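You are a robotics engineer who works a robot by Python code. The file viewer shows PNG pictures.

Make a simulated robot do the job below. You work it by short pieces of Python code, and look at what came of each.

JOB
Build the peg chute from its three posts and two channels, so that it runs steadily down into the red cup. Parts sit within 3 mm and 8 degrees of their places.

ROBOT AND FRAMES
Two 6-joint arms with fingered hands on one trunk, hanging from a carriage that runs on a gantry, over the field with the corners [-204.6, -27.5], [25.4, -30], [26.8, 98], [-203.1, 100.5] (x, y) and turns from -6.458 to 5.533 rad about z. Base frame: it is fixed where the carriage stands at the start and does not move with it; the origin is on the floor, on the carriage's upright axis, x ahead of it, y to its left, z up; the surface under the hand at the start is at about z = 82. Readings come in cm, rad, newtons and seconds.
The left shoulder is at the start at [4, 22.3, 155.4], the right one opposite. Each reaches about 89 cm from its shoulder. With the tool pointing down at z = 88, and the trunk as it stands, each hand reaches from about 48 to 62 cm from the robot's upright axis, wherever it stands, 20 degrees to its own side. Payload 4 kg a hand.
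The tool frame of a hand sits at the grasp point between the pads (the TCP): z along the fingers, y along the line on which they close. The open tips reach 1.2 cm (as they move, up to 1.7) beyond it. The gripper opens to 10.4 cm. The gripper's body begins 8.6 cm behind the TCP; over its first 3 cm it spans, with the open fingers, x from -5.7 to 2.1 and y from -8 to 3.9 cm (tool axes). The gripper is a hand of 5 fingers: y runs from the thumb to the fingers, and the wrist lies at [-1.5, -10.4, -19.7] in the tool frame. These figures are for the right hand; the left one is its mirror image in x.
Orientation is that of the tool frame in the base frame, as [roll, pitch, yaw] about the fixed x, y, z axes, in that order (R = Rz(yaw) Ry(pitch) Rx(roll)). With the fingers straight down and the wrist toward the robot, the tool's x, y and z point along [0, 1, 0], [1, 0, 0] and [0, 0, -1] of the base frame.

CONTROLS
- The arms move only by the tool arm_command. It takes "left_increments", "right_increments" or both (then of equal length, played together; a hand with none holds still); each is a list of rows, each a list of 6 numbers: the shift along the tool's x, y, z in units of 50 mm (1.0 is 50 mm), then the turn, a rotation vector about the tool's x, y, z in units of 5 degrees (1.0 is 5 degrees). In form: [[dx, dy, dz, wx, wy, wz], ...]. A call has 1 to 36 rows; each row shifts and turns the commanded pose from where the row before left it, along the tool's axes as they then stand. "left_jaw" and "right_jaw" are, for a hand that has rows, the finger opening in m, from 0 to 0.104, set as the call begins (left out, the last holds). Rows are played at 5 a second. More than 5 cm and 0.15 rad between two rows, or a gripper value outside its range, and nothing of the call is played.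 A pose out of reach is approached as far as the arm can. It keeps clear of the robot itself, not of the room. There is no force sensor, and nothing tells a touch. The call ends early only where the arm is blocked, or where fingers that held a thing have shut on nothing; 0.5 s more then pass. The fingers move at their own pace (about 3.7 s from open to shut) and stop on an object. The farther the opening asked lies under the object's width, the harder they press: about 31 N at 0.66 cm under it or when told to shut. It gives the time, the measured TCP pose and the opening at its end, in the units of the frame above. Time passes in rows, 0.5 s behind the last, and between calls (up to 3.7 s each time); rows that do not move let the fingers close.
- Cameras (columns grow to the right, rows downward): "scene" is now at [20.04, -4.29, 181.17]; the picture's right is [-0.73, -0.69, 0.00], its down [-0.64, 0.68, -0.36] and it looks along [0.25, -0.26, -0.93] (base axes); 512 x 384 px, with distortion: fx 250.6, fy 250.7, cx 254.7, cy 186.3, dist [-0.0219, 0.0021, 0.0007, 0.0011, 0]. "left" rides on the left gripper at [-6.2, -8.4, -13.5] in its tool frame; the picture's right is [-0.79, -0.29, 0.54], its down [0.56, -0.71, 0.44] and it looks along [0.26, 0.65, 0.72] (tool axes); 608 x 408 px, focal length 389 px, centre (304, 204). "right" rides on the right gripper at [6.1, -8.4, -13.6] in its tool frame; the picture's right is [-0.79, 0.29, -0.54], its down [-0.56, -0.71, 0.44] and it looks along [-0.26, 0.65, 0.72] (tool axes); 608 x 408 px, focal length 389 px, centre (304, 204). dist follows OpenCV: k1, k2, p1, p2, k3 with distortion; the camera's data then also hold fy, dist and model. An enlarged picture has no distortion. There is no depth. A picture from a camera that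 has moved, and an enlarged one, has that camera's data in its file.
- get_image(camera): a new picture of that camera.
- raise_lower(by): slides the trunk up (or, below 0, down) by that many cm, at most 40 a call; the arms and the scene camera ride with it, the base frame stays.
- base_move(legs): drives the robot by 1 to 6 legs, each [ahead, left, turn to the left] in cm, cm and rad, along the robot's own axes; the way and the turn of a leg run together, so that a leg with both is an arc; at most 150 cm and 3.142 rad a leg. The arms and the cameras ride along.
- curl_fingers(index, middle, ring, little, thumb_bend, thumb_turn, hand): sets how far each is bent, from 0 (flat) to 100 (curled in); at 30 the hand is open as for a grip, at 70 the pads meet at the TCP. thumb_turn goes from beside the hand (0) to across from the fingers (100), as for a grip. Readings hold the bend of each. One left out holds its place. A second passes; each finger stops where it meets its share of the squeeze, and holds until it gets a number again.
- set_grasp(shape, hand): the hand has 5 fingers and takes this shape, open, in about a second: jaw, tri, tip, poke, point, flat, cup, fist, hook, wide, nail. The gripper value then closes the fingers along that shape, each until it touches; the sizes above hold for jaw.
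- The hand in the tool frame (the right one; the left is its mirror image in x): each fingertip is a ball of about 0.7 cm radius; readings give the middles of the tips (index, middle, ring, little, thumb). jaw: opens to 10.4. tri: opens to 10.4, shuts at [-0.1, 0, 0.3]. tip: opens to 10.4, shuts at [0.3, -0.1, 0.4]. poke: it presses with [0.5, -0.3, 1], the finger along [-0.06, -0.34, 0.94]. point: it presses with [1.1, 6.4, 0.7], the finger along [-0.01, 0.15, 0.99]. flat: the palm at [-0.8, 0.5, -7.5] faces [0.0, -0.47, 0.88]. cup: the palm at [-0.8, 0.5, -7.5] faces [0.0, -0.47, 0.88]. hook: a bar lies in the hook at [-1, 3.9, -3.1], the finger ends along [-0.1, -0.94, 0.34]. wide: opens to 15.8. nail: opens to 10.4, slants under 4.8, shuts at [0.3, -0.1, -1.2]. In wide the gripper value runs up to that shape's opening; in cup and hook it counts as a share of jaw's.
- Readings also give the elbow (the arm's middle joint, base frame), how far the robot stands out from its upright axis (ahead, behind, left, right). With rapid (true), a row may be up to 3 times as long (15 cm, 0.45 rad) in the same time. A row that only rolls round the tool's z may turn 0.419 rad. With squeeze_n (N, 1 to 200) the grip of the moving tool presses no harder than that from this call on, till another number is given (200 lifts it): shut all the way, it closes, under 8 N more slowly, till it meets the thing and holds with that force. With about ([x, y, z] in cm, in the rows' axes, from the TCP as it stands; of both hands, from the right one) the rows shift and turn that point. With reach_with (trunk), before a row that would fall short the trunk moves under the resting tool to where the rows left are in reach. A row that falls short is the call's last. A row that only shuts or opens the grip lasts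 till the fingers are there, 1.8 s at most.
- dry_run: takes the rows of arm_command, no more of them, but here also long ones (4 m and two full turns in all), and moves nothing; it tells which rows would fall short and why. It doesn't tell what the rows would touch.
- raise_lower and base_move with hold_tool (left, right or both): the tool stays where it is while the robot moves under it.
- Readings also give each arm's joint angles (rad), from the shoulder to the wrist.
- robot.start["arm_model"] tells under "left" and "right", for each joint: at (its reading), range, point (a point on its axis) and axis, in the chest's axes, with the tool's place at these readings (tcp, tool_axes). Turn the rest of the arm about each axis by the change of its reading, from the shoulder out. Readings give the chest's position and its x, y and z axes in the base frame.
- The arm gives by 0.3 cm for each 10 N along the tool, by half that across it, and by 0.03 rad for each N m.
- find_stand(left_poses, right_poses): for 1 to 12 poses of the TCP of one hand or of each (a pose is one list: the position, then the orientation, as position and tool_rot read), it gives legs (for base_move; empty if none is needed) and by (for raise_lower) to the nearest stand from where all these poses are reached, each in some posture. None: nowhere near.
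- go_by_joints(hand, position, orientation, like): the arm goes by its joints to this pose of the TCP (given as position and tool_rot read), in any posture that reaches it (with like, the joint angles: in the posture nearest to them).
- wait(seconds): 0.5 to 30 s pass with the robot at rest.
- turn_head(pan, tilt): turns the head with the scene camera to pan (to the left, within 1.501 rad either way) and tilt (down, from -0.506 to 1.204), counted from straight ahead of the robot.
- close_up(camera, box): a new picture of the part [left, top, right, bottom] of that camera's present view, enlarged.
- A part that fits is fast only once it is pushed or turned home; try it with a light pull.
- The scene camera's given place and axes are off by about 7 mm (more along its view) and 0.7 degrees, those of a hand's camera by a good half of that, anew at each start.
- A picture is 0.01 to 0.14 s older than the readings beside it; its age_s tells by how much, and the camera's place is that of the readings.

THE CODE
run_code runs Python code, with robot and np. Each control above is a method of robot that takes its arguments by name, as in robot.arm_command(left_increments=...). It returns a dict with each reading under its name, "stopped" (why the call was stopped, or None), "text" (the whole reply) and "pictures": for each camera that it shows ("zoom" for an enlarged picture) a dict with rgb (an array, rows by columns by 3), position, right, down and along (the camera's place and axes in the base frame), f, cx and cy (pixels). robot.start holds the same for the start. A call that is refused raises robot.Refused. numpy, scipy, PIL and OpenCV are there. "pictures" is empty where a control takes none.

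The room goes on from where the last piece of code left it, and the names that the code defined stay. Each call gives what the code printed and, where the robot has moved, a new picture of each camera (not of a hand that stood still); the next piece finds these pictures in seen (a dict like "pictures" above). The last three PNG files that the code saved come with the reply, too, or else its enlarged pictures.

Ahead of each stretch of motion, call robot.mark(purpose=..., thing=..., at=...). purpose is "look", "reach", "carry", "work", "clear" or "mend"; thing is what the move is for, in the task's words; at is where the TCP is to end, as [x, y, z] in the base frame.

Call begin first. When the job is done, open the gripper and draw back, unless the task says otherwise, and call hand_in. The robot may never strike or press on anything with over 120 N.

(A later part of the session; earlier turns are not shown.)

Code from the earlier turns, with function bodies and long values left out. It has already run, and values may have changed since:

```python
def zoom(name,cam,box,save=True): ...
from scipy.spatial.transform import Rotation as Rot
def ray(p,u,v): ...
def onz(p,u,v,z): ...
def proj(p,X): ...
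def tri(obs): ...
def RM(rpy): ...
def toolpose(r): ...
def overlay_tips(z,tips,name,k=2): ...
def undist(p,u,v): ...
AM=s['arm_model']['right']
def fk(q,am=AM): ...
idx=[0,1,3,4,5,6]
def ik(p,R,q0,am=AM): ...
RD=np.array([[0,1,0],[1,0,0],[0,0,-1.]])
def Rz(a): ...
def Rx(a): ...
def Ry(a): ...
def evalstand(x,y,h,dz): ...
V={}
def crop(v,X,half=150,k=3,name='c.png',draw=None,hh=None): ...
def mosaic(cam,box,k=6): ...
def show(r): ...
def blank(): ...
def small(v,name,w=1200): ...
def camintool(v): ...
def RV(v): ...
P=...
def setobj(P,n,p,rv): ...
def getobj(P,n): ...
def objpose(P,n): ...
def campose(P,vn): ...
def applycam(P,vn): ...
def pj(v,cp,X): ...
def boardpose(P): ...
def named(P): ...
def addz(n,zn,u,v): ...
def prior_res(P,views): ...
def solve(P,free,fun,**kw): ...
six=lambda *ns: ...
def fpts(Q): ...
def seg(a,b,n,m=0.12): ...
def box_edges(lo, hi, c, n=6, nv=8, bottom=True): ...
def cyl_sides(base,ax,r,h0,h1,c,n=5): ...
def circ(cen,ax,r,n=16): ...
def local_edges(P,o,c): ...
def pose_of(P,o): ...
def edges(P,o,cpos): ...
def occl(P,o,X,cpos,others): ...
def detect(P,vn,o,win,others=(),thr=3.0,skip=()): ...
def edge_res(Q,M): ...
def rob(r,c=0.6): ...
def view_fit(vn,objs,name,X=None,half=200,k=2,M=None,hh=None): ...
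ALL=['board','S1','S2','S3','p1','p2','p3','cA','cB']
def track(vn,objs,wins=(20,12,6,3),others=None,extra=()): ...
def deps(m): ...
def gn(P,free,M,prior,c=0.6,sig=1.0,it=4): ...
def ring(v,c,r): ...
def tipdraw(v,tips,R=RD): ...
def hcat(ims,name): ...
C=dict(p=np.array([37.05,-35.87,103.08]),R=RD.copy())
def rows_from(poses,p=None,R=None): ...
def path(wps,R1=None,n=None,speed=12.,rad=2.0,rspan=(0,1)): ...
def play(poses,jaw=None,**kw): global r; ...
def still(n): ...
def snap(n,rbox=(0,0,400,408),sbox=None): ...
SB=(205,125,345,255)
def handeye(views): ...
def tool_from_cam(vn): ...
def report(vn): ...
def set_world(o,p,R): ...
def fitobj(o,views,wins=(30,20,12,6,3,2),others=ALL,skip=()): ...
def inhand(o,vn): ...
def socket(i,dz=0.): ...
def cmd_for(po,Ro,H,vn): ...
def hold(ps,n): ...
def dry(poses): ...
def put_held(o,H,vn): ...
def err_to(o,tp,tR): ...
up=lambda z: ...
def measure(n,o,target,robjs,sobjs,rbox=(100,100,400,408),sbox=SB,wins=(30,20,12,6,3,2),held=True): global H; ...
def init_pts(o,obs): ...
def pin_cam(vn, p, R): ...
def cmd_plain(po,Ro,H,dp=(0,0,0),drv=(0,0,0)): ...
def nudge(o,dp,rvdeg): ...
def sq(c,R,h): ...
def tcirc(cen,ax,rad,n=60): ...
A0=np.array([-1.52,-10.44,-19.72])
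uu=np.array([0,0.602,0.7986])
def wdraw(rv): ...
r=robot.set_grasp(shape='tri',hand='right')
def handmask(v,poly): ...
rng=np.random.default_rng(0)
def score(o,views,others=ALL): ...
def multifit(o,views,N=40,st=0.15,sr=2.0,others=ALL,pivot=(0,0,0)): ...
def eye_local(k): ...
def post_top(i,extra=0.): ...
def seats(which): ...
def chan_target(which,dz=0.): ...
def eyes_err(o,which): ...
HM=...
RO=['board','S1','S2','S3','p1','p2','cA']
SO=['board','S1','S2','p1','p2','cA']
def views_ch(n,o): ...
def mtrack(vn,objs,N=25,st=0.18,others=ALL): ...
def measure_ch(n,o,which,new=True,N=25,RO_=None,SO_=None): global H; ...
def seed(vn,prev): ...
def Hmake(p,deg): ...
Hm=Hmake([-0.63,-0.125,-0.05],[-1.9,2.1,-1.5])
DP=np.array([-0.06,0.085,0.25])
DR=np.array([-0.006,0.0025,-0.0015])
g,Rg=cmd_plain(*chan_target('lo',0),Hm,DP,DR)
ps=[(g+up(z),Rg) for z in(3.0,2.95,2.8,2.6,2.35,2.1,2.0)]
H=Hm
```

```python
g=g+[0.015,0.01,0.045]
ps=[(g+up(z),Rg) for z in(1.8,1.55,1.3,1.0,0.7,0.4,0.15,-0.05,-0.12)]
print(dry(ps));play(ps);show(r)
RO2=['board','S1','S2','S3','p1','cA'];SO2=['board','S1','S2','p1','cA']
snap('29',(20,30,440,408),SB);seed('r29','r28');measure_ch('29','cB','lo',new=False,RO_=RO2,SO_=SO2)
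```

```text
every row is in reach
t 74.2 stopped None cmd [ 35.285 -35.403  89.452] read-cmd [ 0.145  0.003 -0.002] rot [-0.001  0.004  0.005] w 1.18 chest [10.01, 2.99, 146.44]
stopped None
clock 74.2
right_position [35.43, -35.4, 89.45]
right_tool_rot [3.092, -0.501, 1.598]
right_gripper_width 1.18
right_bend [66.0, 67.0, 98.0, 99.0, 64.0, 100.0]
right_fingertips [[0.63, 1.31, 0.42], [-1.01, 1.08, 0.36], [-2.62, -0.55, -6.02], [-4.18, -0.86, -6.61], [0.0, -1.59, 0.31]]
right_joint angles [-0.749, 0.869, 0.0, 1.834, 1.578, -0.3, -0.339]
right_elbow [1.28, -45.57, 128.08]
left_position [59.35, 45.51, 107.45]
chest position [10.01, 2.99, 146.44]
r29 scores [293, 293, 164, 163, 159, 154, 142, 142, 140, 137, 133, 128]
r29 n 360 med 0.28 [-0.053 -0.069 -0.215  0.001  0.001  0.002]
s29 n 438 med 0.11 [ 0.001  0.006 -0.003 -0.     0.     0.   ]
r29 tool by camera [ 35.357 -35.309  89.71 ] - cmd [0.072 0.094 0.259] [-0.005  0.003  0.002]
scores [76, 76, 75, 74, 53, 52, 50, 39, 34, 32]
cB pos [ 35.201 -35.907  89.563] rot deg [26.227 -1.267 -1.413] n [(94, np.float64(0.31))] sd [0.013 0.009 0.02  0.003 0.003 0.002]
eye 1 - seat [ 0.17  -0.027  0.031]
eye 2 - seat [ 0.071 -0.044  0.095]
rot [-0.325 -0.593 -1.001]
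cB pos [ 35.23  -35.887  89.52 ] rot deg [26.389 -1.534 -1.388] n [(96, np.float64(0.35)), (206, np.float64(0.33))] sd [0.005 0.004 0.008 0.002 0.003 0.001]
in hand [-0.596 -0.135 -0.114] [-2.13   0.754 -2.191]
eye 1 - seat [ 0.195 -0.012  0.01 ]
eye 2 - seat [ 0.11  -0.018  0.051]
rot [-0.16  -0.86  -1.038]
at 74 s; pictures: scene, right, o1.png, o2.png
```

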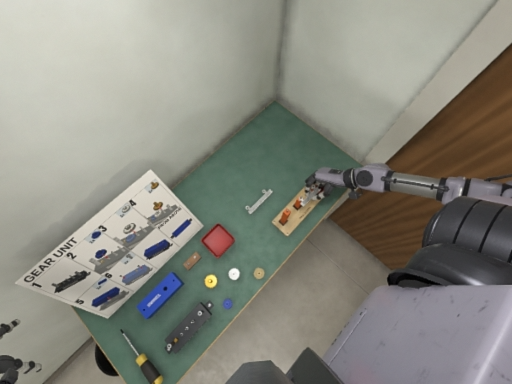

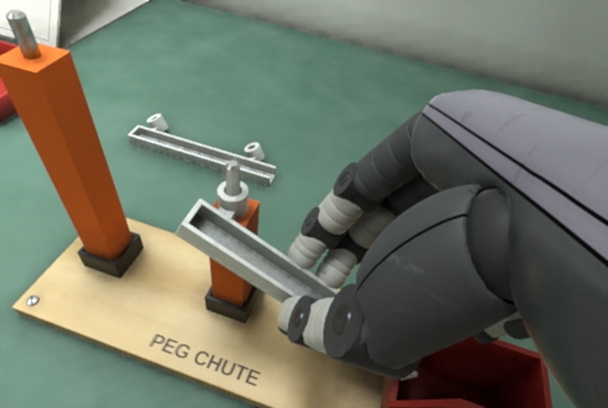

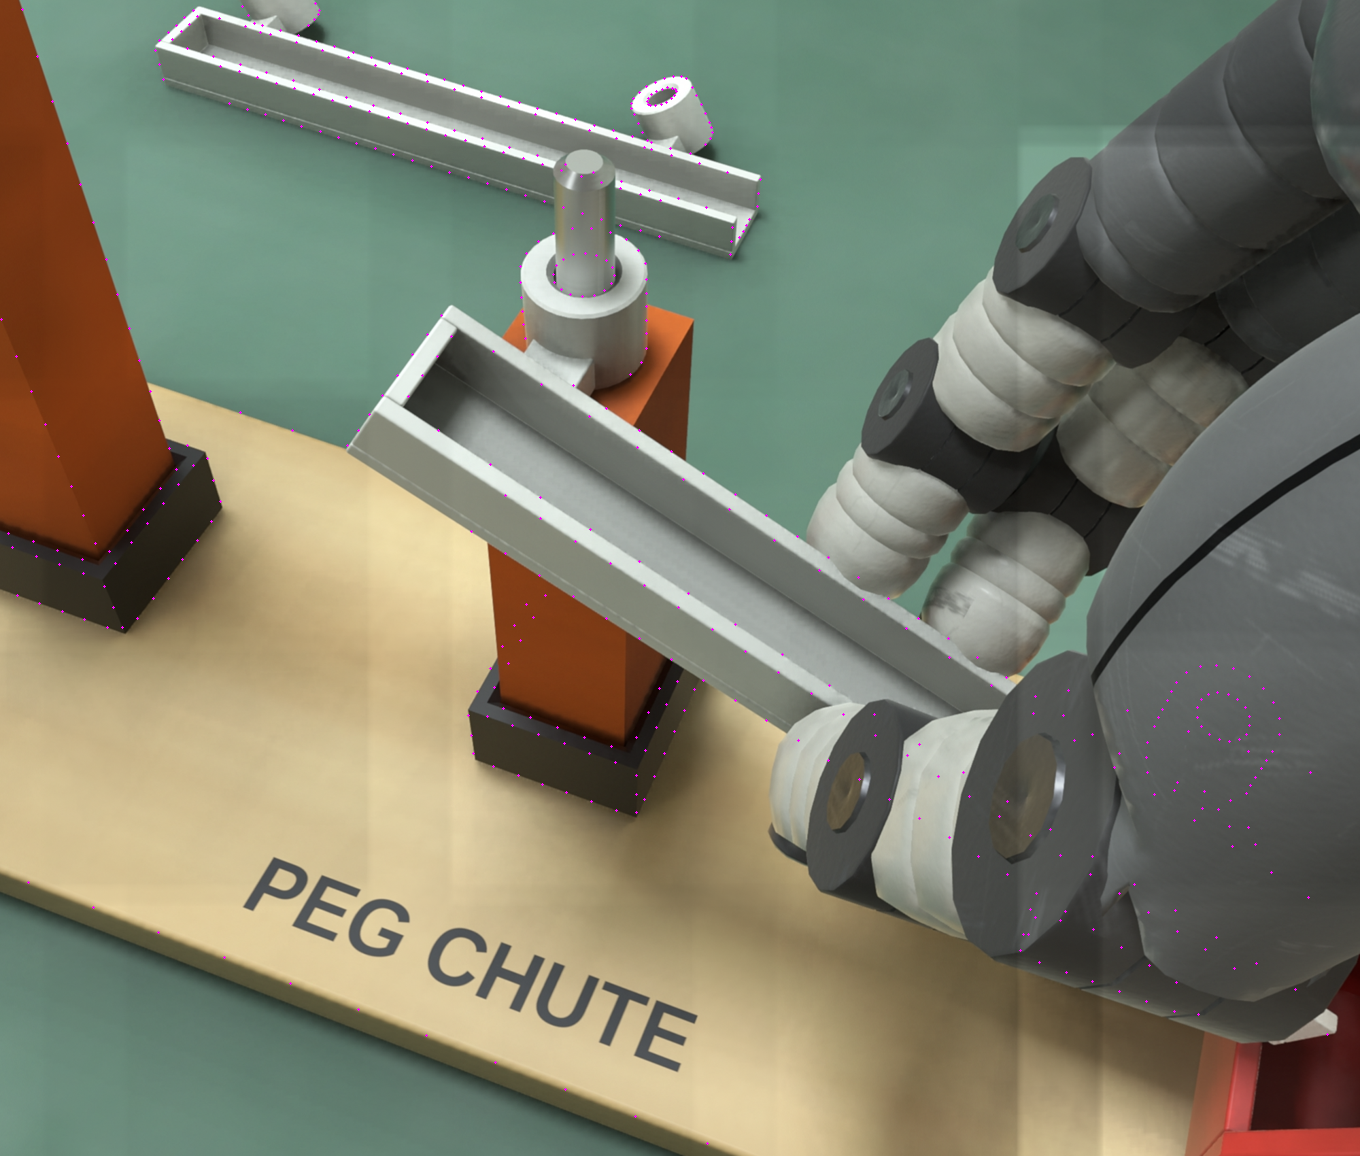

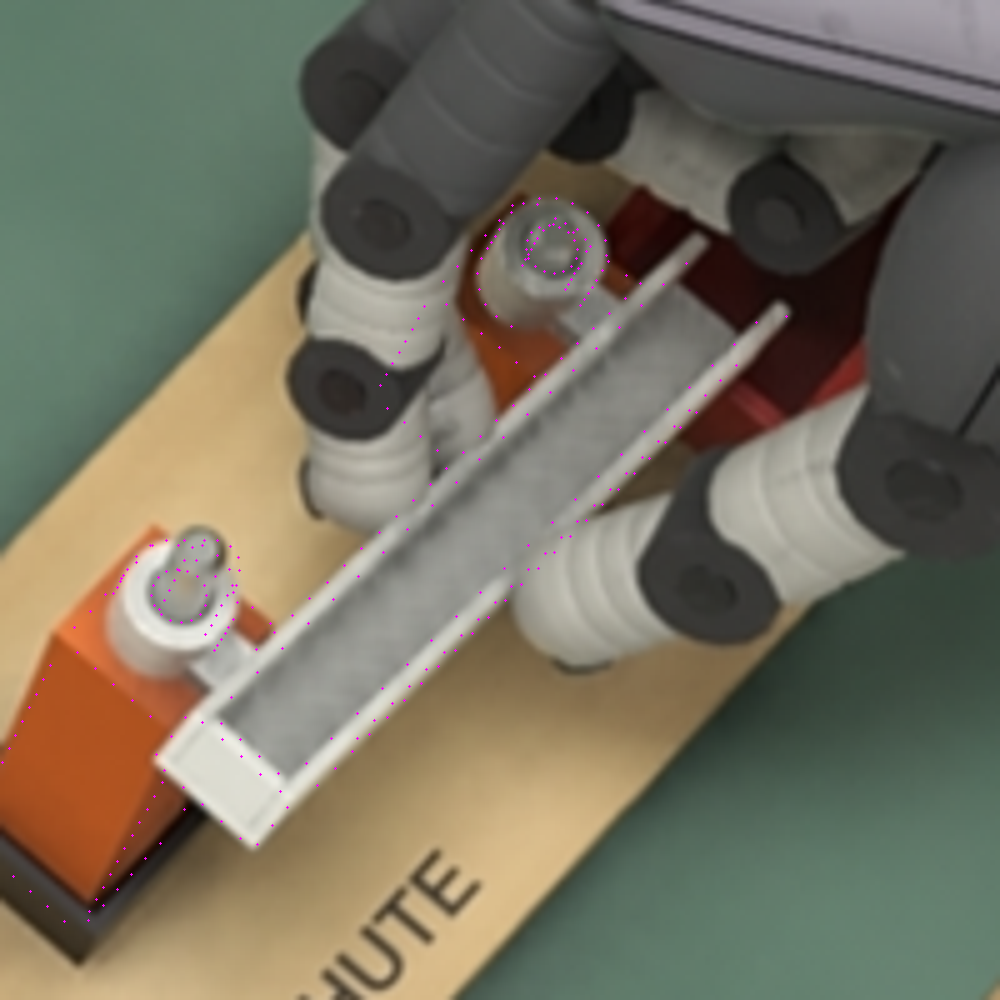

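```python
ET=np.array([-0.3,0,-0.38])  # true TCP in my camera-defined tool frame
def obstacles(objs):
    X=[]
    for o in objs:
        p,R=objpose(P,o)
        if o[0]=='p':
            h=P['h'+o[1]];q=P['q'+o[1]]
            L=[[a*.9,b*.9,z] for a in(-1,0,1) for b in(-1,0,1) for z in np.linspace(0,h,14)]+[[.3*np.cos(t),.3*np.sin(t),z] for t in np.arange(6) for z in(h+q/2,h+q)]
        else: L=[[a*.75,y,z] for a in(-1,1) for y in np.linspace(-6.2,6.2,25) for z in(-1,0)]
        X.append(np.array(L)@R.T+p)
    return np.concatenate(X)
def dseg(X,a,b,ra,rb):
    a=np.array(a,float);b=np.array(b,float);t=np.clip((X-a)@(b-a)/((b-a)@(b-a)),0,1)
    return (np.linalg.norm(X-a-t[:,None]*(b-a),axis=1)-(ra+(rb-ra)*t)).min()
def clearance(p,R,w,X,chest,q0):
    q,e,m=ik(p-chest,R,q0);Y=(X-p)@R-ET;h=w/2+0.75
    d=dict(thumb=min(dseg(Y,[0,-h,0.2],[0.3,-h*0.6-3,-4],0.9,1.5),dseg(Y,[0.3,-h*0.6-3,-4],[0,-5,-9],1.6,2.2)),
      fing=min(min(dseg(Y,[x,h,0.3],[x*1.2,h*.6+3,-4.5],0.8,1.1),dseg(Y,[x*1.2,h*.6+3,-4.5],[x,2.5,-8],1.1,1.3)) for x in(0.8,-1)),
      curled=min(dseg(Y,[x,-0.7,-5.3],[x,2.5,-4],1.2,1.4) for x in(-2.6,-4.4)),
      palm=dseg(Y,A0+uu*7.5,[-1.5,0,-10],3.6,3.8),
      cam=min(dseg(Y,[1.5,-7,-15],[6.4,-9,-14.4],1.2,2.2),dseg(Y,[1.5,-8,-16.5],[6,-10.5,-16.5],.8,.8)))
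    am=dict(AM);Pj=fk(q)[2];wc=A0
    Rt=R;f=Rt.T@(Pj[5]-Pj[4])
    # joint 6 axis
    q2=q.copy();q2[5]+=1e-3;ax=Rt.T@Rot.from_matrix(fk(q2)[1]@fk(q)[1].T).as_rotvec()/1e-3
    q2=q.copy();q2[4]+=1e-3;a5=Rt.T@Rot.from_matrix(fk(q2)[1]@fk(q)[1].T).as_rotvec()/1e-3
    Zr=Y-wc;la=Zr@ax;pl_=Zr-la[:,None]*ax
    t=np.clip(pl_@uu/5.3,0,1);dr=np.linalg.norm(pl_-t[:,None]*5.3*uu,axis=1)-(4.3-0.8*t)
    d['wrist']=np.where(abs(la)>3.8,np.hypot(np.maximum(dr,0),abs(la)-3.8),dr).min()
    B=np.abs(np.stack([la+7.2,Zr@a5,Zr@np.cross(ax,a5)],1))-[3.6,4.2,3.8];d['house']=np.linalg.norm(np.maximum(B,0),axis=1).min()
    d['fore']=dseg(Y,wc-7*ax,wc-7*ax-28*a5,3.5,3.5)
    k=min(d,key=d.get);return q,e,k,d[k]
chest=np.array([10.0,3.0,146.42])
def check(ps,w,objs,chest=chest,q=None):
    X=obstacles(objs);q=np.array(r['right_joint angles']) if q is None else q
    for p_,R_ in ps:
        q,e,k,d=clearance(p_,R_,w,X,chest,q);print(p_,q[idx].round(2),'%.2f'%e,k,'%.1f'%d,'elbow y %.0f'%(fk(q)[2][3]+chest)[1])
pA,RA=objpose(P,'cA')
RgA=Rz(np.degrees(P['cA.c']))@Ry(-1.5)@Rx(1.5)@RD
gA=pA-RgA@[-0.53,-0.15,0]+RA@[2.2,0,0];gA[2]=83.42;gA=gA+[0,0.08,0]
OBS=['p1','p2','p3','cB']
psA=path([C['p']+[0,-1,5],[50,-33,92.5],gA+up(5),gA],RgA,n=22,rad=[2.5,6,3],rspan=(0.25,0.7))
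check(psA,7.2,OBS)
gU,RU=cmd_plain(*chan_target('up',0),Hm,DP,DR)
for ch_ in([10,3,146.4],[5,3,146.4],[3,3,146.4],[5,0,146.4],[10,-2,146.4]):
    print(ch_);check([(gU+up(z),RU) for z in(0,2,4)],1.2,OBS,np.array(ch_))
```

```text
[ 35.285 -35.436  89.616] [-0.76  0.87  1.84  1.6  -0.29 -0.36] 0.00 curled 2.1 elbow y -46
[ 35.285 -35.534  90.106] [-0.77  0.9   1.85  1.6  -0.27 -0.34] 0.00 curled 2.5 elbow y -46
[ 35.285 -35.695  90.911] [-0.8   0.93  1.88  1.6  -0.24 -0.31] 0.00 fing 2.8 elbow y -47
[ 35.285 -35.915  92.014] [-0.84  0.99  1.91  1.61 -0.19 -0.27] 0.00 fing 3.2 elbow y -48
[ 35.574 -36.125  93.36 ] [-0.88  1.06  1.95  1.58 -0.13 -0.19] 0.00 thumb 3.9 elbow y -49
[ 36.936 -36.006  94.157] [-0.86  1.04  1.96  1.39 -0.16 -0.01] 0.00 thumb 3.7 elbow y -49
[ 38.761 -35.599  93.991] [-0.78  0.95  1.95  1.2  -0.26  0.11] 0.00 thumb 3.0 elbow y -47
[ 40.753 -35.138  93.726] [-0.69  0.86  1.95  1.03 -0.38  0.19] 0.00 thumb 2.6 elbow y -45
[ 42.88  -34.647  93.444] [-0.6   0.75  1.94  0.87 -0.51  0.23] 0.00 thumb 2.7 elbow y -43
[ 45.088 -34.101  93.137] [-0.5   0.65  1.93  0.72 -0.64  0.23] 0.00 thumb 3.3 elbow y -40
[ 47.194 -33.195  92.688] [-0.41  0.52  1.91  0.57 -0.75  0.2 ] 0.00 thumb 4.3 elbow y -37
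[ 48.903 -31.75   92.037] [-0.33  0.39  1.89  0.42 -0.84  0.16] 0.00 thumb 4.9 elbow y -32
[ 49.925 -29.872  91.237] [-0.28  0.27  1.86  0.28 -0.89  0.11] 0.00 thumb 5.7 elbow y -28
[ 50.269 -27.867  90.412] [-0.26  0.16  1.83  0.16 -0.9   0.07] 0.00 thumb 6.0 elbow y -25
[ 50.369 -25.96   89.637] [-0.25  0.08  1.81  0.08 -0.89  0.04] 0.00 thumb 5.3 elbow y -22
[ 50.454 -24.338  88.708] [-0.24  0.02  1.78  0.03 -0.86  0.02] 0.00 wrist 5.0 elbow y -20
[ 50.505 -23.351  87.39 ] [-0.23 -0.01  1.73  0.01 -0.82  0.01] 0.00 wrist 4.1 elbow y -19
[ 50.524 -22.999  86.033] [-0.23 -0.02  1.68 -0.   -0.78  0.01] 0.00 wrist 3.2 elbow y -19
[ 50.525 -22.968  84.908] [-0.22 -0.02  1.63 -0.   -0.74  0.01] 0.00 wrist 2.3 elbow y -19
[ 50.525 -22.968  84.087] [-0.21 -0.02  1.6  -0.   -0.72  0.01] 0.00 wrist 1.7 elbow y -19
[ 50.525 -22.968  83.588] [-0.21 -0.02  1.58 -0.   -0.7   0.01] 0.00 wrist 1.3 elbow y -19
[ 50.525 -22.968  83.42 ] [-0.21 -0.02  1.57 -0.   -0.7   0.01] 0.00 wrist 1.2 elbow y -19
[10, 3, 146.4]
[ 35.376 -27.424  94.739] [-0.84  0.68  2.13  0.8  -0.39  0.28] 0.00 fing 1.6 elbow y -41
[ 35.376 -27.424  96.739] [-0.89  0.74  2.18  0.7  -0.36  0.43] 0.00 fing 2.1 elbow y -43
[ 35.376 -27.424  98.739] [-0.94  0.82  2.22  0.57 -0.32  0.61] 0.00 fing 2.8 elbow y -44
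[5, 3, 146.4]
[ 35.376 -27.424  94.739] [-0.66  0.63  2.07  0.85 -0.54  0.24] 0.00 fing 1.6 elbow y -40
[ 35.376 -27.424  96.739] [-0.7   0.69  2.13  0.79 -0.53  0.35] 0.00 fing 2.1 elbow y -41
[ 35.376 -27.424  98.739] [-0.74  0.76  2.18  0.73 -0.5   0.47] 0.00 fing 2.8 elbow y -43
[3, 3, 146.4]
[ 35.376 -27.424  94.739] [-0.59  0.61  2.05  0.86 -0.6   0.23] 0.00 fing 1.6 elbow y -39
[ 35.376 -27.424  96.739] [-0.62  0.66  2.1   0.82 -0.59  0.32] 0.00 fing 2.1 elbow y -40
[ 35.376 -27.424  98.739] [-0.66  0.72  2.16  0.77 -0.57  0.42] 0.00 fing 2.8 elbow y -42
[5, 0, 146.4]
[ 35.376 -27.424  94.739] [-0.64  0.5   2.11  0.76 -0.64  0.22] 0.00 fing 1.6 elbow y -39
[ 35.376 -27.424  96.739] [-0.66  0.54  2.17  0.72 -0.64  0.3 ] 0.00 fing 2.1 elbow y -40
[ 35.376 -27.424  98.739] [-0.69  0.59  2.23  0.68 -0.64  0.39] 0.00 fing 2.8 elbow y -42
[10, -2, 146.4]
[ 35.376 -27.424  94.739] [-0.78  0.44  2.19  0.7  -0.58  0.19] 0.00 fing 1.6 elbow y -39
[ 35.376 -27.424  96.739] [-0.81  0.48  2.25  0.65 -0.59  0.28] 0.00 fing 2.1 elbow y -40
[ 35.376 -27.424  98.739] [-0.85  0.53  2.31  0.6  -0.59  0.37] 0.00 fing 2.8 elbow y -42
at 74 s; pictures: none, as the robot has not moved
```

```python
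R_=C['R'];a=C['p']+[-0.17,0,-0.2]
robot.mark(purpose='work',thing='lower channel',at=a.tolist())
play(path([a],n=2))
a=a+[0.02,0,0.2]
robot.mark(purpose='clear',thing='lower channel',at=(a+[0,-1,5]).tolist())
play([(a,R_)]*4,jaw=0.035)
assert r['right_gripper_width']>2.6
robot.mark(purpose='reach',thing='upper channel',at=gA.tolist())
psA=path([C['p']+[0,-1,5],[50,-33,92.5],gA+up(5),gA],RgA,n=20,rad=[2.5,6,3],rspan=(0.25,0.7))
d_=dry(psA);print(d_)
if d_.startswith('every'):
    play(psA,jaw=0.072);show(r)
    snap('30',(60,120,420,408),SB);small(V['r30'],'o1.png');small(V['s30'],'o2.png')
```

```text
t 75.1 stopped None cmd [ 35.115 -35.403  89.252] read-cmd [ 0.055 -0.217  0.168] rot [-0.007  0.004  0.003] w 1.06 chest [10.02, 2.98, 146.44]
t 76.4 stopped None cmd [ 35.135 -35.403  89.452] read-cmd [0.005 0.063 0.138] rot [-0.007  0.004  0.003] w 3.39 chest [10.02, 2.99, 146.44]
every row is in reach
t 80.9 stopped None cmd [ 50.525 -22.968  83.42 ] read-cmd [ 0.085 -0.162  0.03 ] rot [-0.001  0.003  0.   ] w 7.02 chest [10.02, 2.98, 146.44]
stopped None
clock 80.9
right_position [50.61, -23.13, 83.45]
right_tool_rot [3.118, -0.025, 1.558]
right_gripper_width 7.02
right_bend [43.0, 43.0, 95.0, 96.0, 43.0, 99.0]
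right_fingertips [[0.91, 4.19, 0.39], [-1.0, 4.29, 0.44], [-2.56, -0.66, -5.5], [-4.19, -1.01, -6.18], [-0.03, -4.37, 0.31]]
right_joint angles [-0.202, -0.016, 0.0, 1.573, 0.003, -0.702, 0.01]
right_elbow [10.04, -18.68, 112.01]
left_position [59.35, 45.5, 107.46]
chest position [10.02, 2.98, 146.44]
at 81 s; pictures: scene, right, o1.png, o2.png
```

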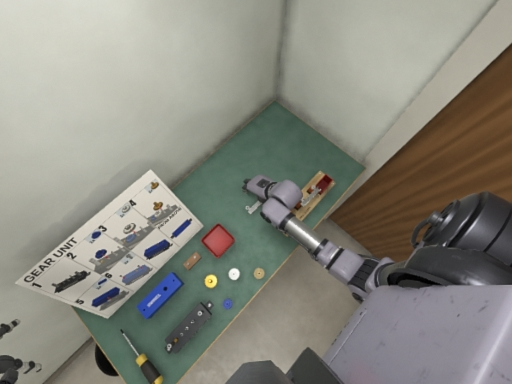

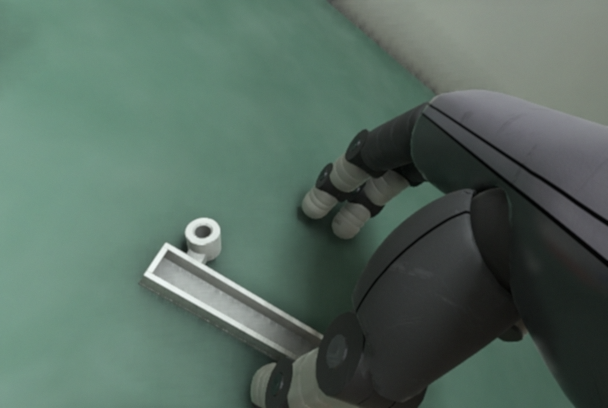

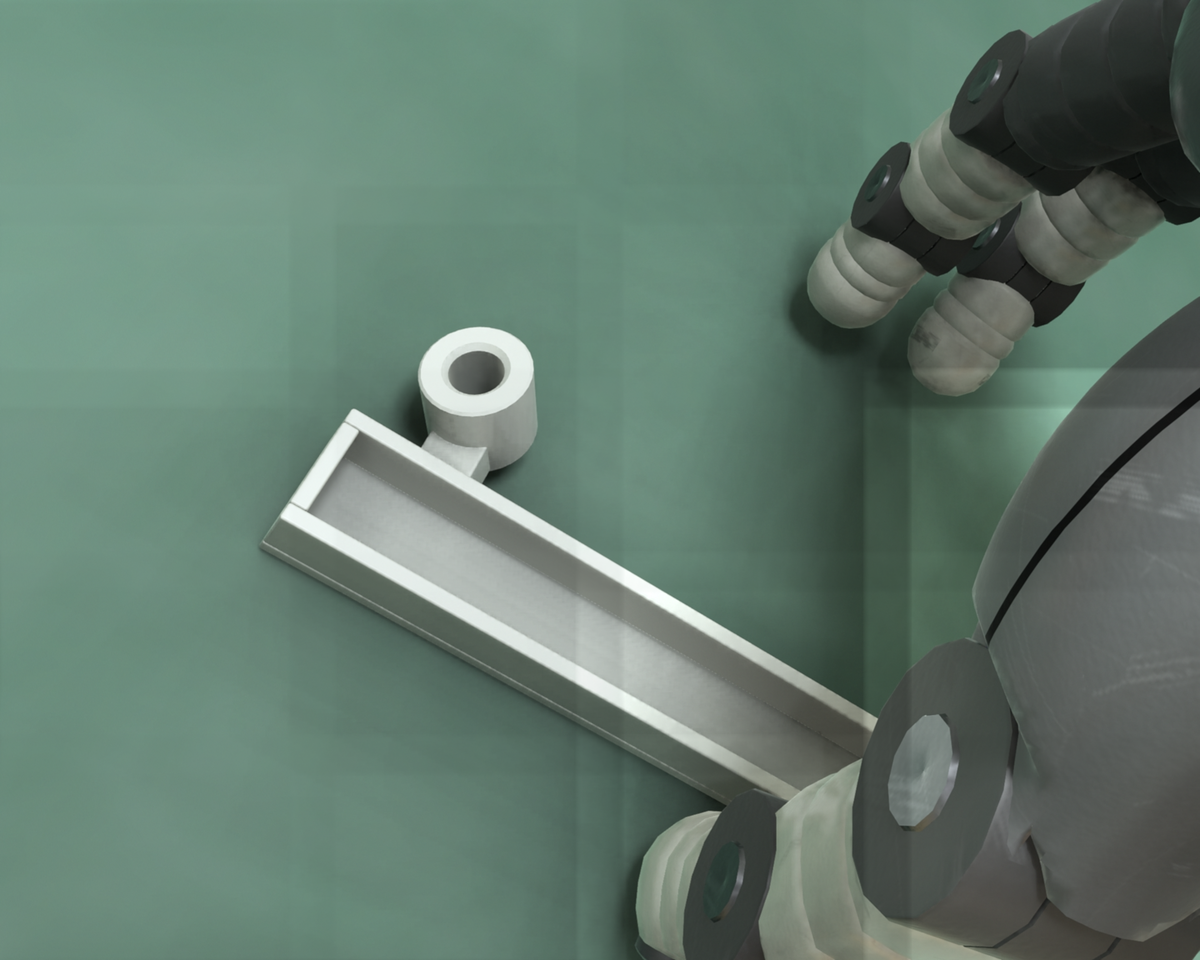

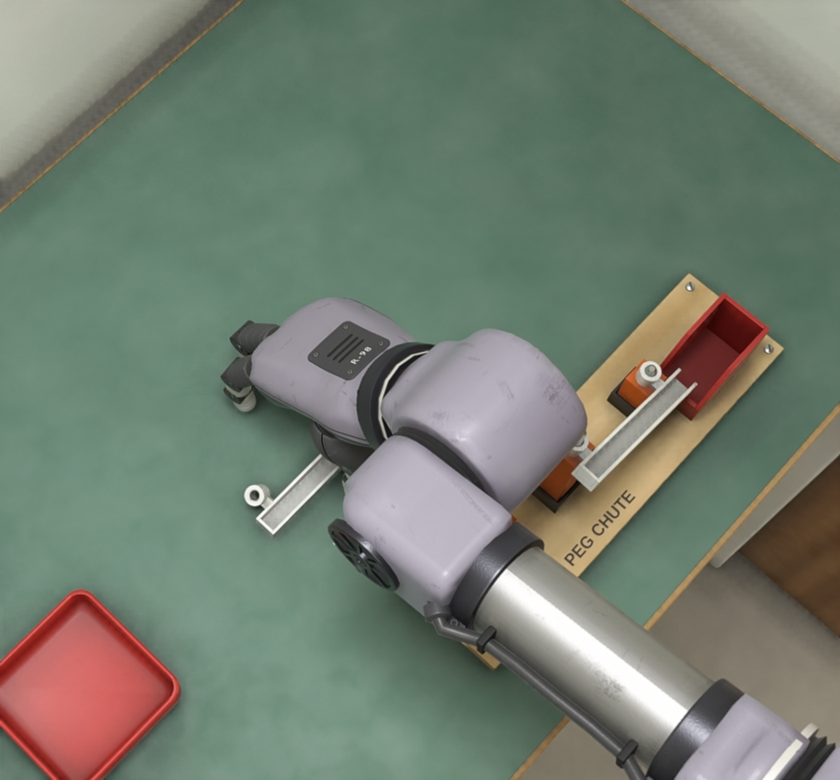

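```python
handmask(V['r30'],[(248,380),(265,360),(296,356),(318,340),(330,315),(352,305),(360,250),(608,200),(608,408),(248,408)])
set_world('cB',*chan_target('lo'))
mtrack('r30',['cA']);report('r30');inhand('cA','r30')
view_fit('r30',['cA'],'o1.png',half=700,k=0.8,hh=550,X=pA+[0,3,0])
```

```text
r30 scores [107, 106, 60, 60, 59, 59, 36, 35, 31, 29, 29, 29]
r30 n 121 med 0.24 [ 0.109  0.059 -0.049 -0.001  0.001  0.   ]
r30 tool by camera [ 50.508 -23.094  83.421] - cmd [-0.018 -0.125  0.001] [-0.003  0.003 -0.001]
in hand [-0.487 -2.333  0.017] [-1.275  1.402  0.038]
at 81 s; pictures: o1.png
```

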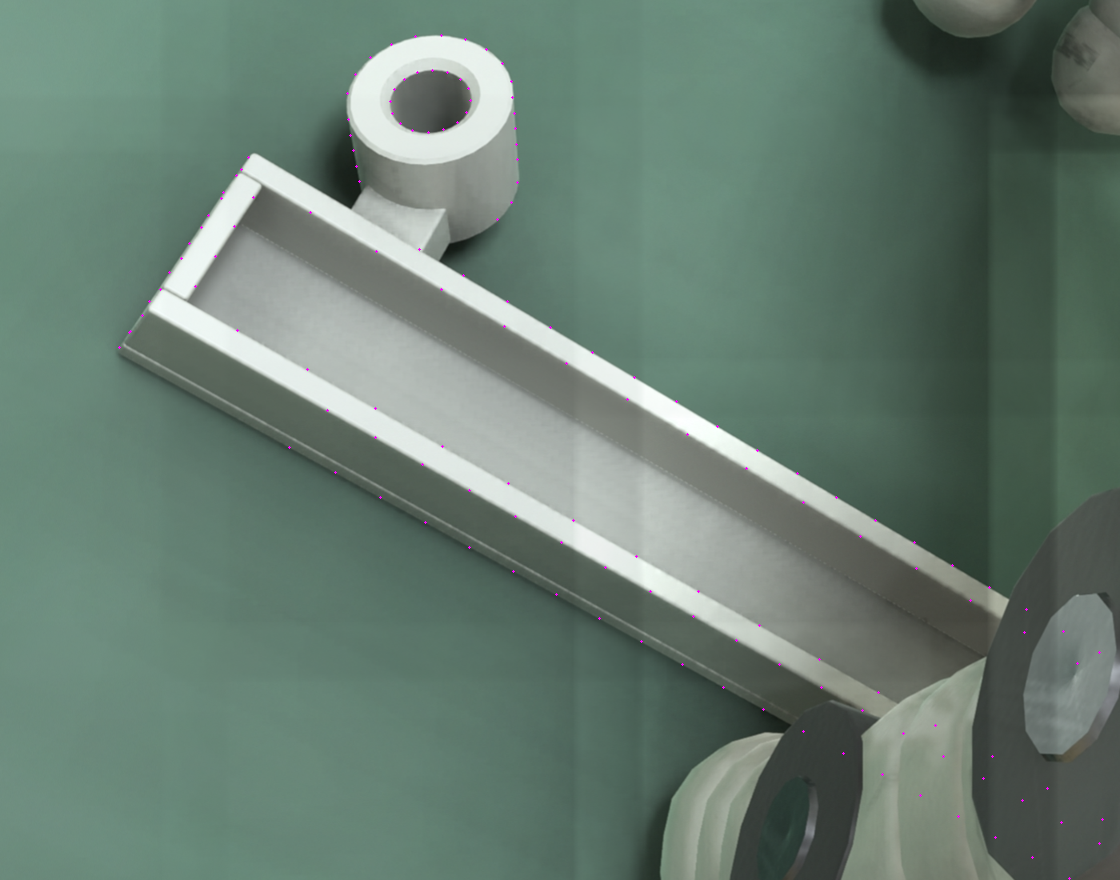

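```python
a=C['p'].copy();R_=C['R']
play([(a-up(z),R_) for z in(0,0,0,0.03,0.06,0.1,0.14,0.14,0.14,0.14,0.14)],jaw=0.0105,squeeze_n=20);show(r)
snap('31',(100,150,420,408));handmask(V['r31'],HM);seed('r31','r30')
put_held('cA',Hmake([-0.5,-0.12,-0.05],[-1.3,2.0,-1.0]),'r31')
multifit('cA',['r31'],N=60,pivot=(0,3,0));H=inhand('cA','r31')
view_fit('r31',['cA'],'o1.png',half=750,k=0.85,hh=600,X=objpose(P,'cA')[0]+[0,2,0])
```

```text
t 84.5 stopped None cmd [ 50.525 -22.968  83.28 ] read-cmd [-0.045 -0.002 -0.01 ] rot [-0.002  0.003  0.   ] w 1.22 chest [10.02, 2.99, 146.44]
stopped None
clock 84.5
right_position [50.48, -22.97, 83.27]
right_tool_rot [3.118, -0.024, 1.558]
right_gripper_width 1.22
right_bend [67.0, 67.0, 100.0, 100.0, 65.0, 100.0]
right_fingertips [[0.59, 1.25, 0.36], [-1.08, 1.19, 0.32], [-2.7, -0.4, -6.59], [-4.27, -0.69, -7.05], [-0.01, -1.41, 0.28]]
right_joint angles [-0.202, -0.017, 0.0, 1.567, 0.002, -0.698, 0.012]
right_elbow [10.04, -18.68, 112.01]
left_position [59.35, 45.5, 107.45]
chest position [10.02, 2.99, 146.44]
scores [100, 100, 100, 100, 100, 99, 99, 99, 99, 98]
cA pos [ 50.391 -23.642  83.329] rot deg [ 0.04   0.216 -2.171] n [(113, np.float64(0.3))] sd [0.007 0.002 0.013 0.002 0.002 0.001]
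in hand [-0.548 -0.108 -0.063] [-1.306  1.521 -1.349]
at 85 s; pictures: scene, right, o1.png
```

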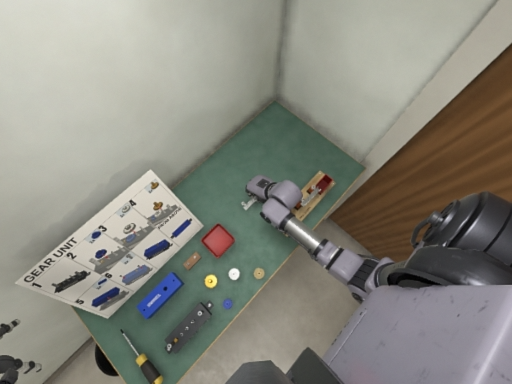

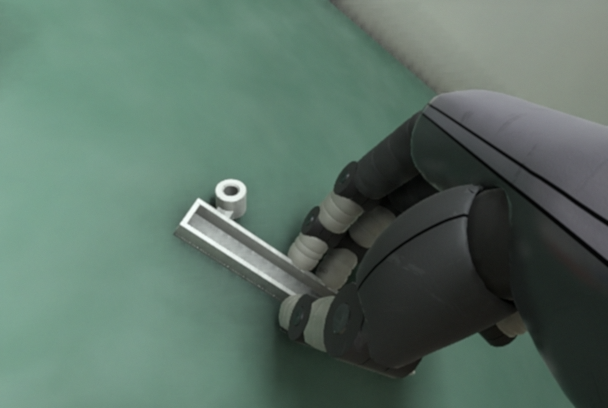

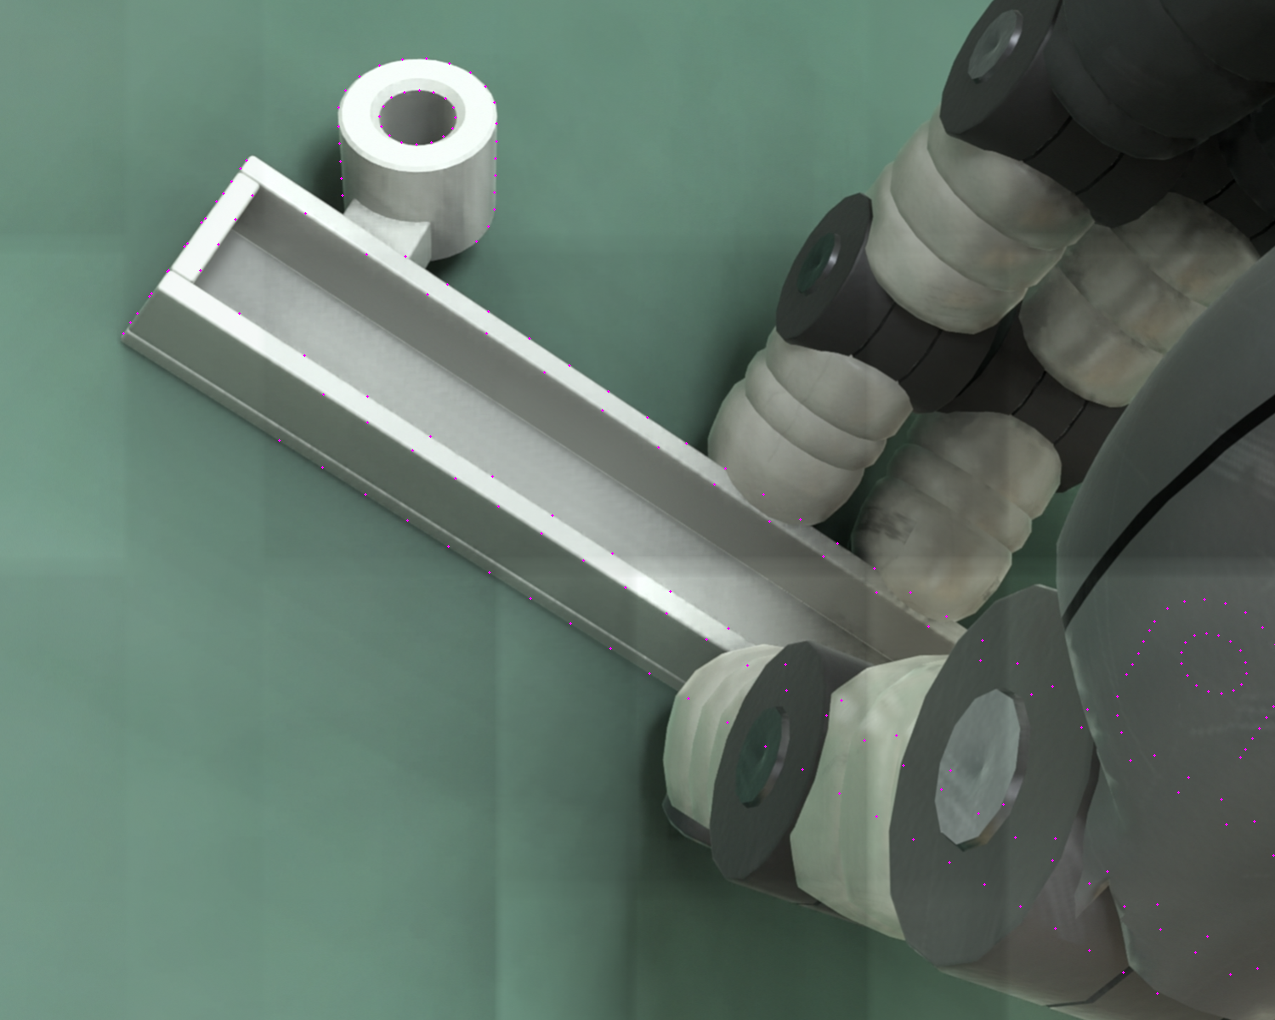

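```python
Hm=Hmake([-0.55,-0.125,-0.04],[-1.9,1.6,-1.6]);H=Hm
g,Rg=cmd_plain(*chan_target('up',0),Hm,DP,DR)
robot.mark(purpose='carry',thing='upper channel',at=g.tolist())
ps=path([[50.5,-24.5,g[2]+4.2],g+up(4.2),g+up(2.1)],Rg,n=19,rad=[7,1.8],rspan=(0.25,0.65))
X=obstacles(OBS);q=np.array(r['right_joint angles']);okk=True
L=np.array([[a,y,z] for a in(-.75,.75) for y in np.linspace(-6.2,6.2,25) for z in(-1,0)]+[eye_local(1),eye_local(2)])
for p_,R_ in ps:
    q,e,k,d=clearance(p_,R_,1.2,X,chest,q);W=(L@Hm[1].T+Hm[0])@R_.T+p_
    dc=np.linalg.norm(W[:,None]-X[None],axis=2).min();print(p_,q[idx].round(2),k,round(d,1),'channel',round(dc,1));okk&=d>1.0
d_=dry(ps);print(d_)
if okk and d_.startswith('every'):
    play(ps);show(r)
    snap('32',(100,100,470,408),SB);small(V['r32'],'o1.png');small(V['s32'],'o2.png')
```

```text
[ 50.525 -22.988  83.483] [-0.21 -0.02  1.58  0.   -0.7   0.01] wrist 1.3 channel 11.6
[ 50.524 -23.048  84.088] [-0.21 -0.02  1.6   0.   -0.72  0.01] wrist 1.7 channel 11.6
[ 50.522 -23.144  85.077] [-0.22 -0.02  1.64  0.   -0.75  0.01] wrist 2.5 channel 11.6
[ 50.52  -23.276  86.424] [-0.23 -0.01  1.69  0.01 -0.79  0.01] wrist 3.5 channel 11.6
[ 50.518 -23.44   88.092] [-0.24 -0.01  1.75  0.01 -0.85  0.01] wrist 4.6 channel 11.6
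[ 50.514 -23.63   90.036] [-0.25  0.02  1.83  0.06 -0.91  0.02] thumb 5.8 channel 11.6
[ 50.504 -23.844  92.201] [-0.26  0.08  1.91  0.16 -0.97  0.05] thumb 6.5 channel 11.6
[ 50.217 -24.126  94.501] [-0.28  0.17  1.98  0.3  -1.01  0.11] thumb 7.1 channel 11.4
[ 49.211 -24.537  96.668] [-0.33  0.29  2.06  0.46 -1.    0.2 ] thumb 7.1 channel 10.4
[ 47.352 -25.053  98.18 ] [-0.41  0.43  2.12  0.6  -0.91  0.29] thumb 6.5 channel 8.6
[ 45.065 -25.569  98.822] [-0.52  0.56  2.16  0.7  -0.78  0.36] thumb 5.5 channel 6.6
[ 42.774 -26.031  98.909] [-0.62  0.65  2.18  0.75 -0.66  0.4 ] thumb 3.9 channel 4.5
[ 40.64  -26.455  98.909] [-0.71  0.71  2.2   0.73 -0.56  0.45] thumb 3.0 channel 2.8
[ 38.724 -26.834  98.909] [-0.8   0.76  2.21  0.69 -0.48  0.5 ] thumb 2.7 channel 1.6
[ 37.08  -27.16   98.907] [-0.87  0.8   2.22  0.64 -0.4   0.55] fing 2.8 channel 1.7
[ 35.849 -27.404  98.489] [-0.91  0.81  2.21  0.62 -0.35  0.56] fing 2.7 channel 1.4
[ 35.417 -27.49   97.618] [-0.91  0.78  2.2   0.66 -0.35  0.5 ] fing 2.5 channel 0.9
[ 35.375 -27.498  97.013] [-0.89  0.76  2.18  0.7  -0.36  0.45] fing 2.2 channel 0.6
[ 35.375 -27.498  96.809] [-0.89  0.76  2.18  0.71 -0.37  0.43] fing 2.2 channel 0.4
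every row is in reach
t 88.8 stopped None cmd [ 35.375 -27.498  96.809] read-cmd [-0.045 -0.112 -0.019] rot [-0.004  0.003  0.   ] w 1.26 chest [10.02, 2.99, 146.44]
stopped None
clock 88.8
right_position [35.33, -27.61, 96.79]
right_tool_rot [3.099, -0.498, 1.588]
right_gripper_width 1.26
right_bend [67.0, 67.0, 100.0, 100.0, 64.0, 100.0]
right_fingertips [[0.59, 1.25, 0.36], [-0.98, 1.19, 0.42], [-2.65, -0.57, -6.4], [-4.34, -0.8, -6.89], [0.03, -1.45, 0.17]]
right_joint angles [-0.888, 0.757, 0.0, 2.178, 0.7, -0.37, 0.435]
right_elbow [-3.38, -43.17, 128.34]
left_position [59.35, 45.5, 107.46]
chest position [10.02, 2.99, 146.44]
at 89 s; pictures: scene, right, o1.png, o2.png
```

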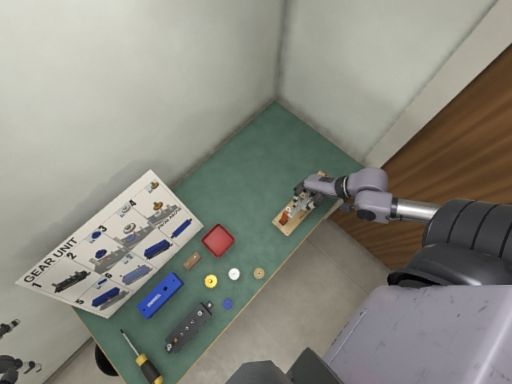

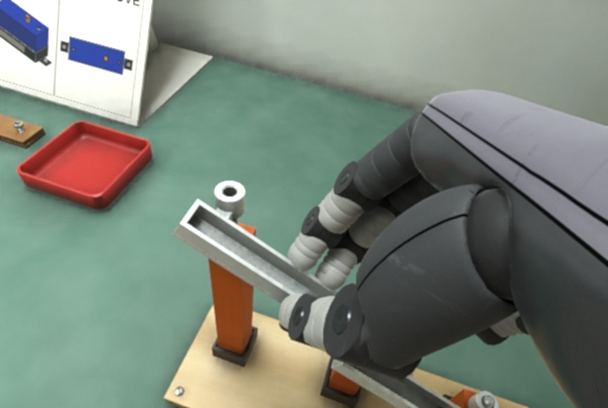

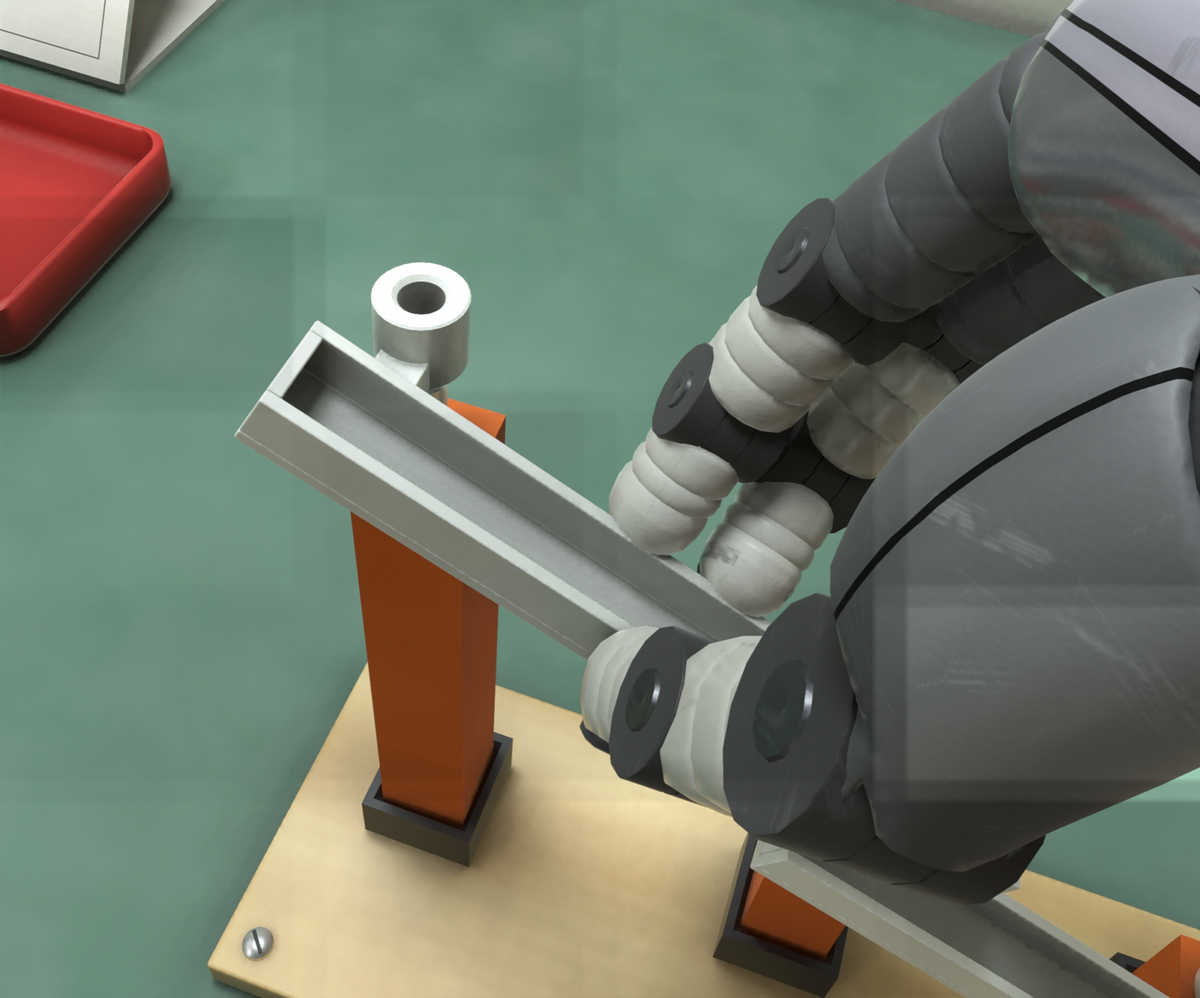

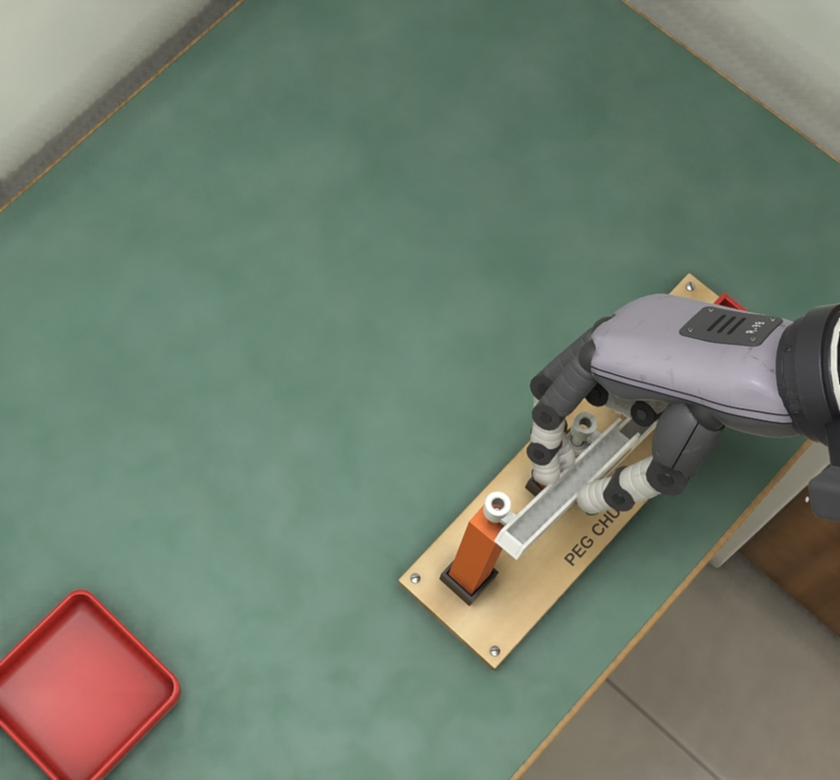

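```python
RO3=['board','S1','S2','p1'];SO3=['board','S1','p1']
seed('r32','r28');measure_ch('32','cA','up',new=False,RO_=RO3,SO_=SO3,N=30)
track('s30',['board','S2','S3'],(3,2),others=['S1','S2','S3','p2','p3','cB'])
Pk2=dict(P)
fitobj('cB',['s30','r32'],(10,6,3,2),others=['p2','p3']);eyes_err('cB','lo')
view_fit('s30',['cB','p2','p3'],'o3.png',half=100,k=5,X=objpose(P,'cB')[0])
```

```text
r32 scores [131, 131, 131, 130, 98, 60, 58, 56, 56, 56, 56, 56]
r32 n 144 med 0.21 [ 0.015 -0.158 -0.114  0.002  0.    -0.001]
s32 n 159 med 0.17 [ 0.002  0.004 -0.003 -0.     0.    -0.   ]
r32 tool by camera [ 35.335 -27.422  96.924] - cmd [-0.04   0.076  0.115] [-0.006  0.    -0.002]
scores [90, 89, 89, 88, 43, 37, 35, 34, 33, 31]
cA pos [ 35.258 -27.892  96.659] rot deg [26.866  2.43  -0.345] n [(107, np.float64(0.26))] sd [0.009 0.007 0.013 0.002 0.003 0.002]
eye 1 - seat [0.032 0.064 1.87 ]
eye 2 - seat [0.024 0.06  1.848]
rot [0.318 2.496 1.205]
cA pos [ 35.275 -27.882  96.636] rot deg [26.831  2.235 -0.403] n [(106, np.float64(0.27)), (204, np.float64(0.28))] sd [0.004 0.003 0.007 0.001 0.002 0.001]
in hand [-0.541 -0.069  0.031] [-1.644  4.302 -1.744]
eye 1 - seat [0.053 0.072 1.849]
eye 2 - seat [0.043 0.066 1.832]
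rot [0.282 2.335 1.109]
s30 n 104 med 0.22 [ 0.009  0.002 -0.002 -0.     0.     0.   ]
cB pos [ 35.118 -35.894  89.436] rot deg [26.492 -3.364 -1.493] n [(198, np.float64(0.2)), (43, np.float64(0.13))] sd [0.006 0.01  0.015 0.003 0.004 0.001]
eye 1 - seat [ 0.075 -0.039 -0.01 ]
eye 2 - seat [ 0.039 -0.036  0.011]
rot [-0.035 -2.578 -1.547]
at 89 s; pictures: o1.png, o2.png, o3.png
```

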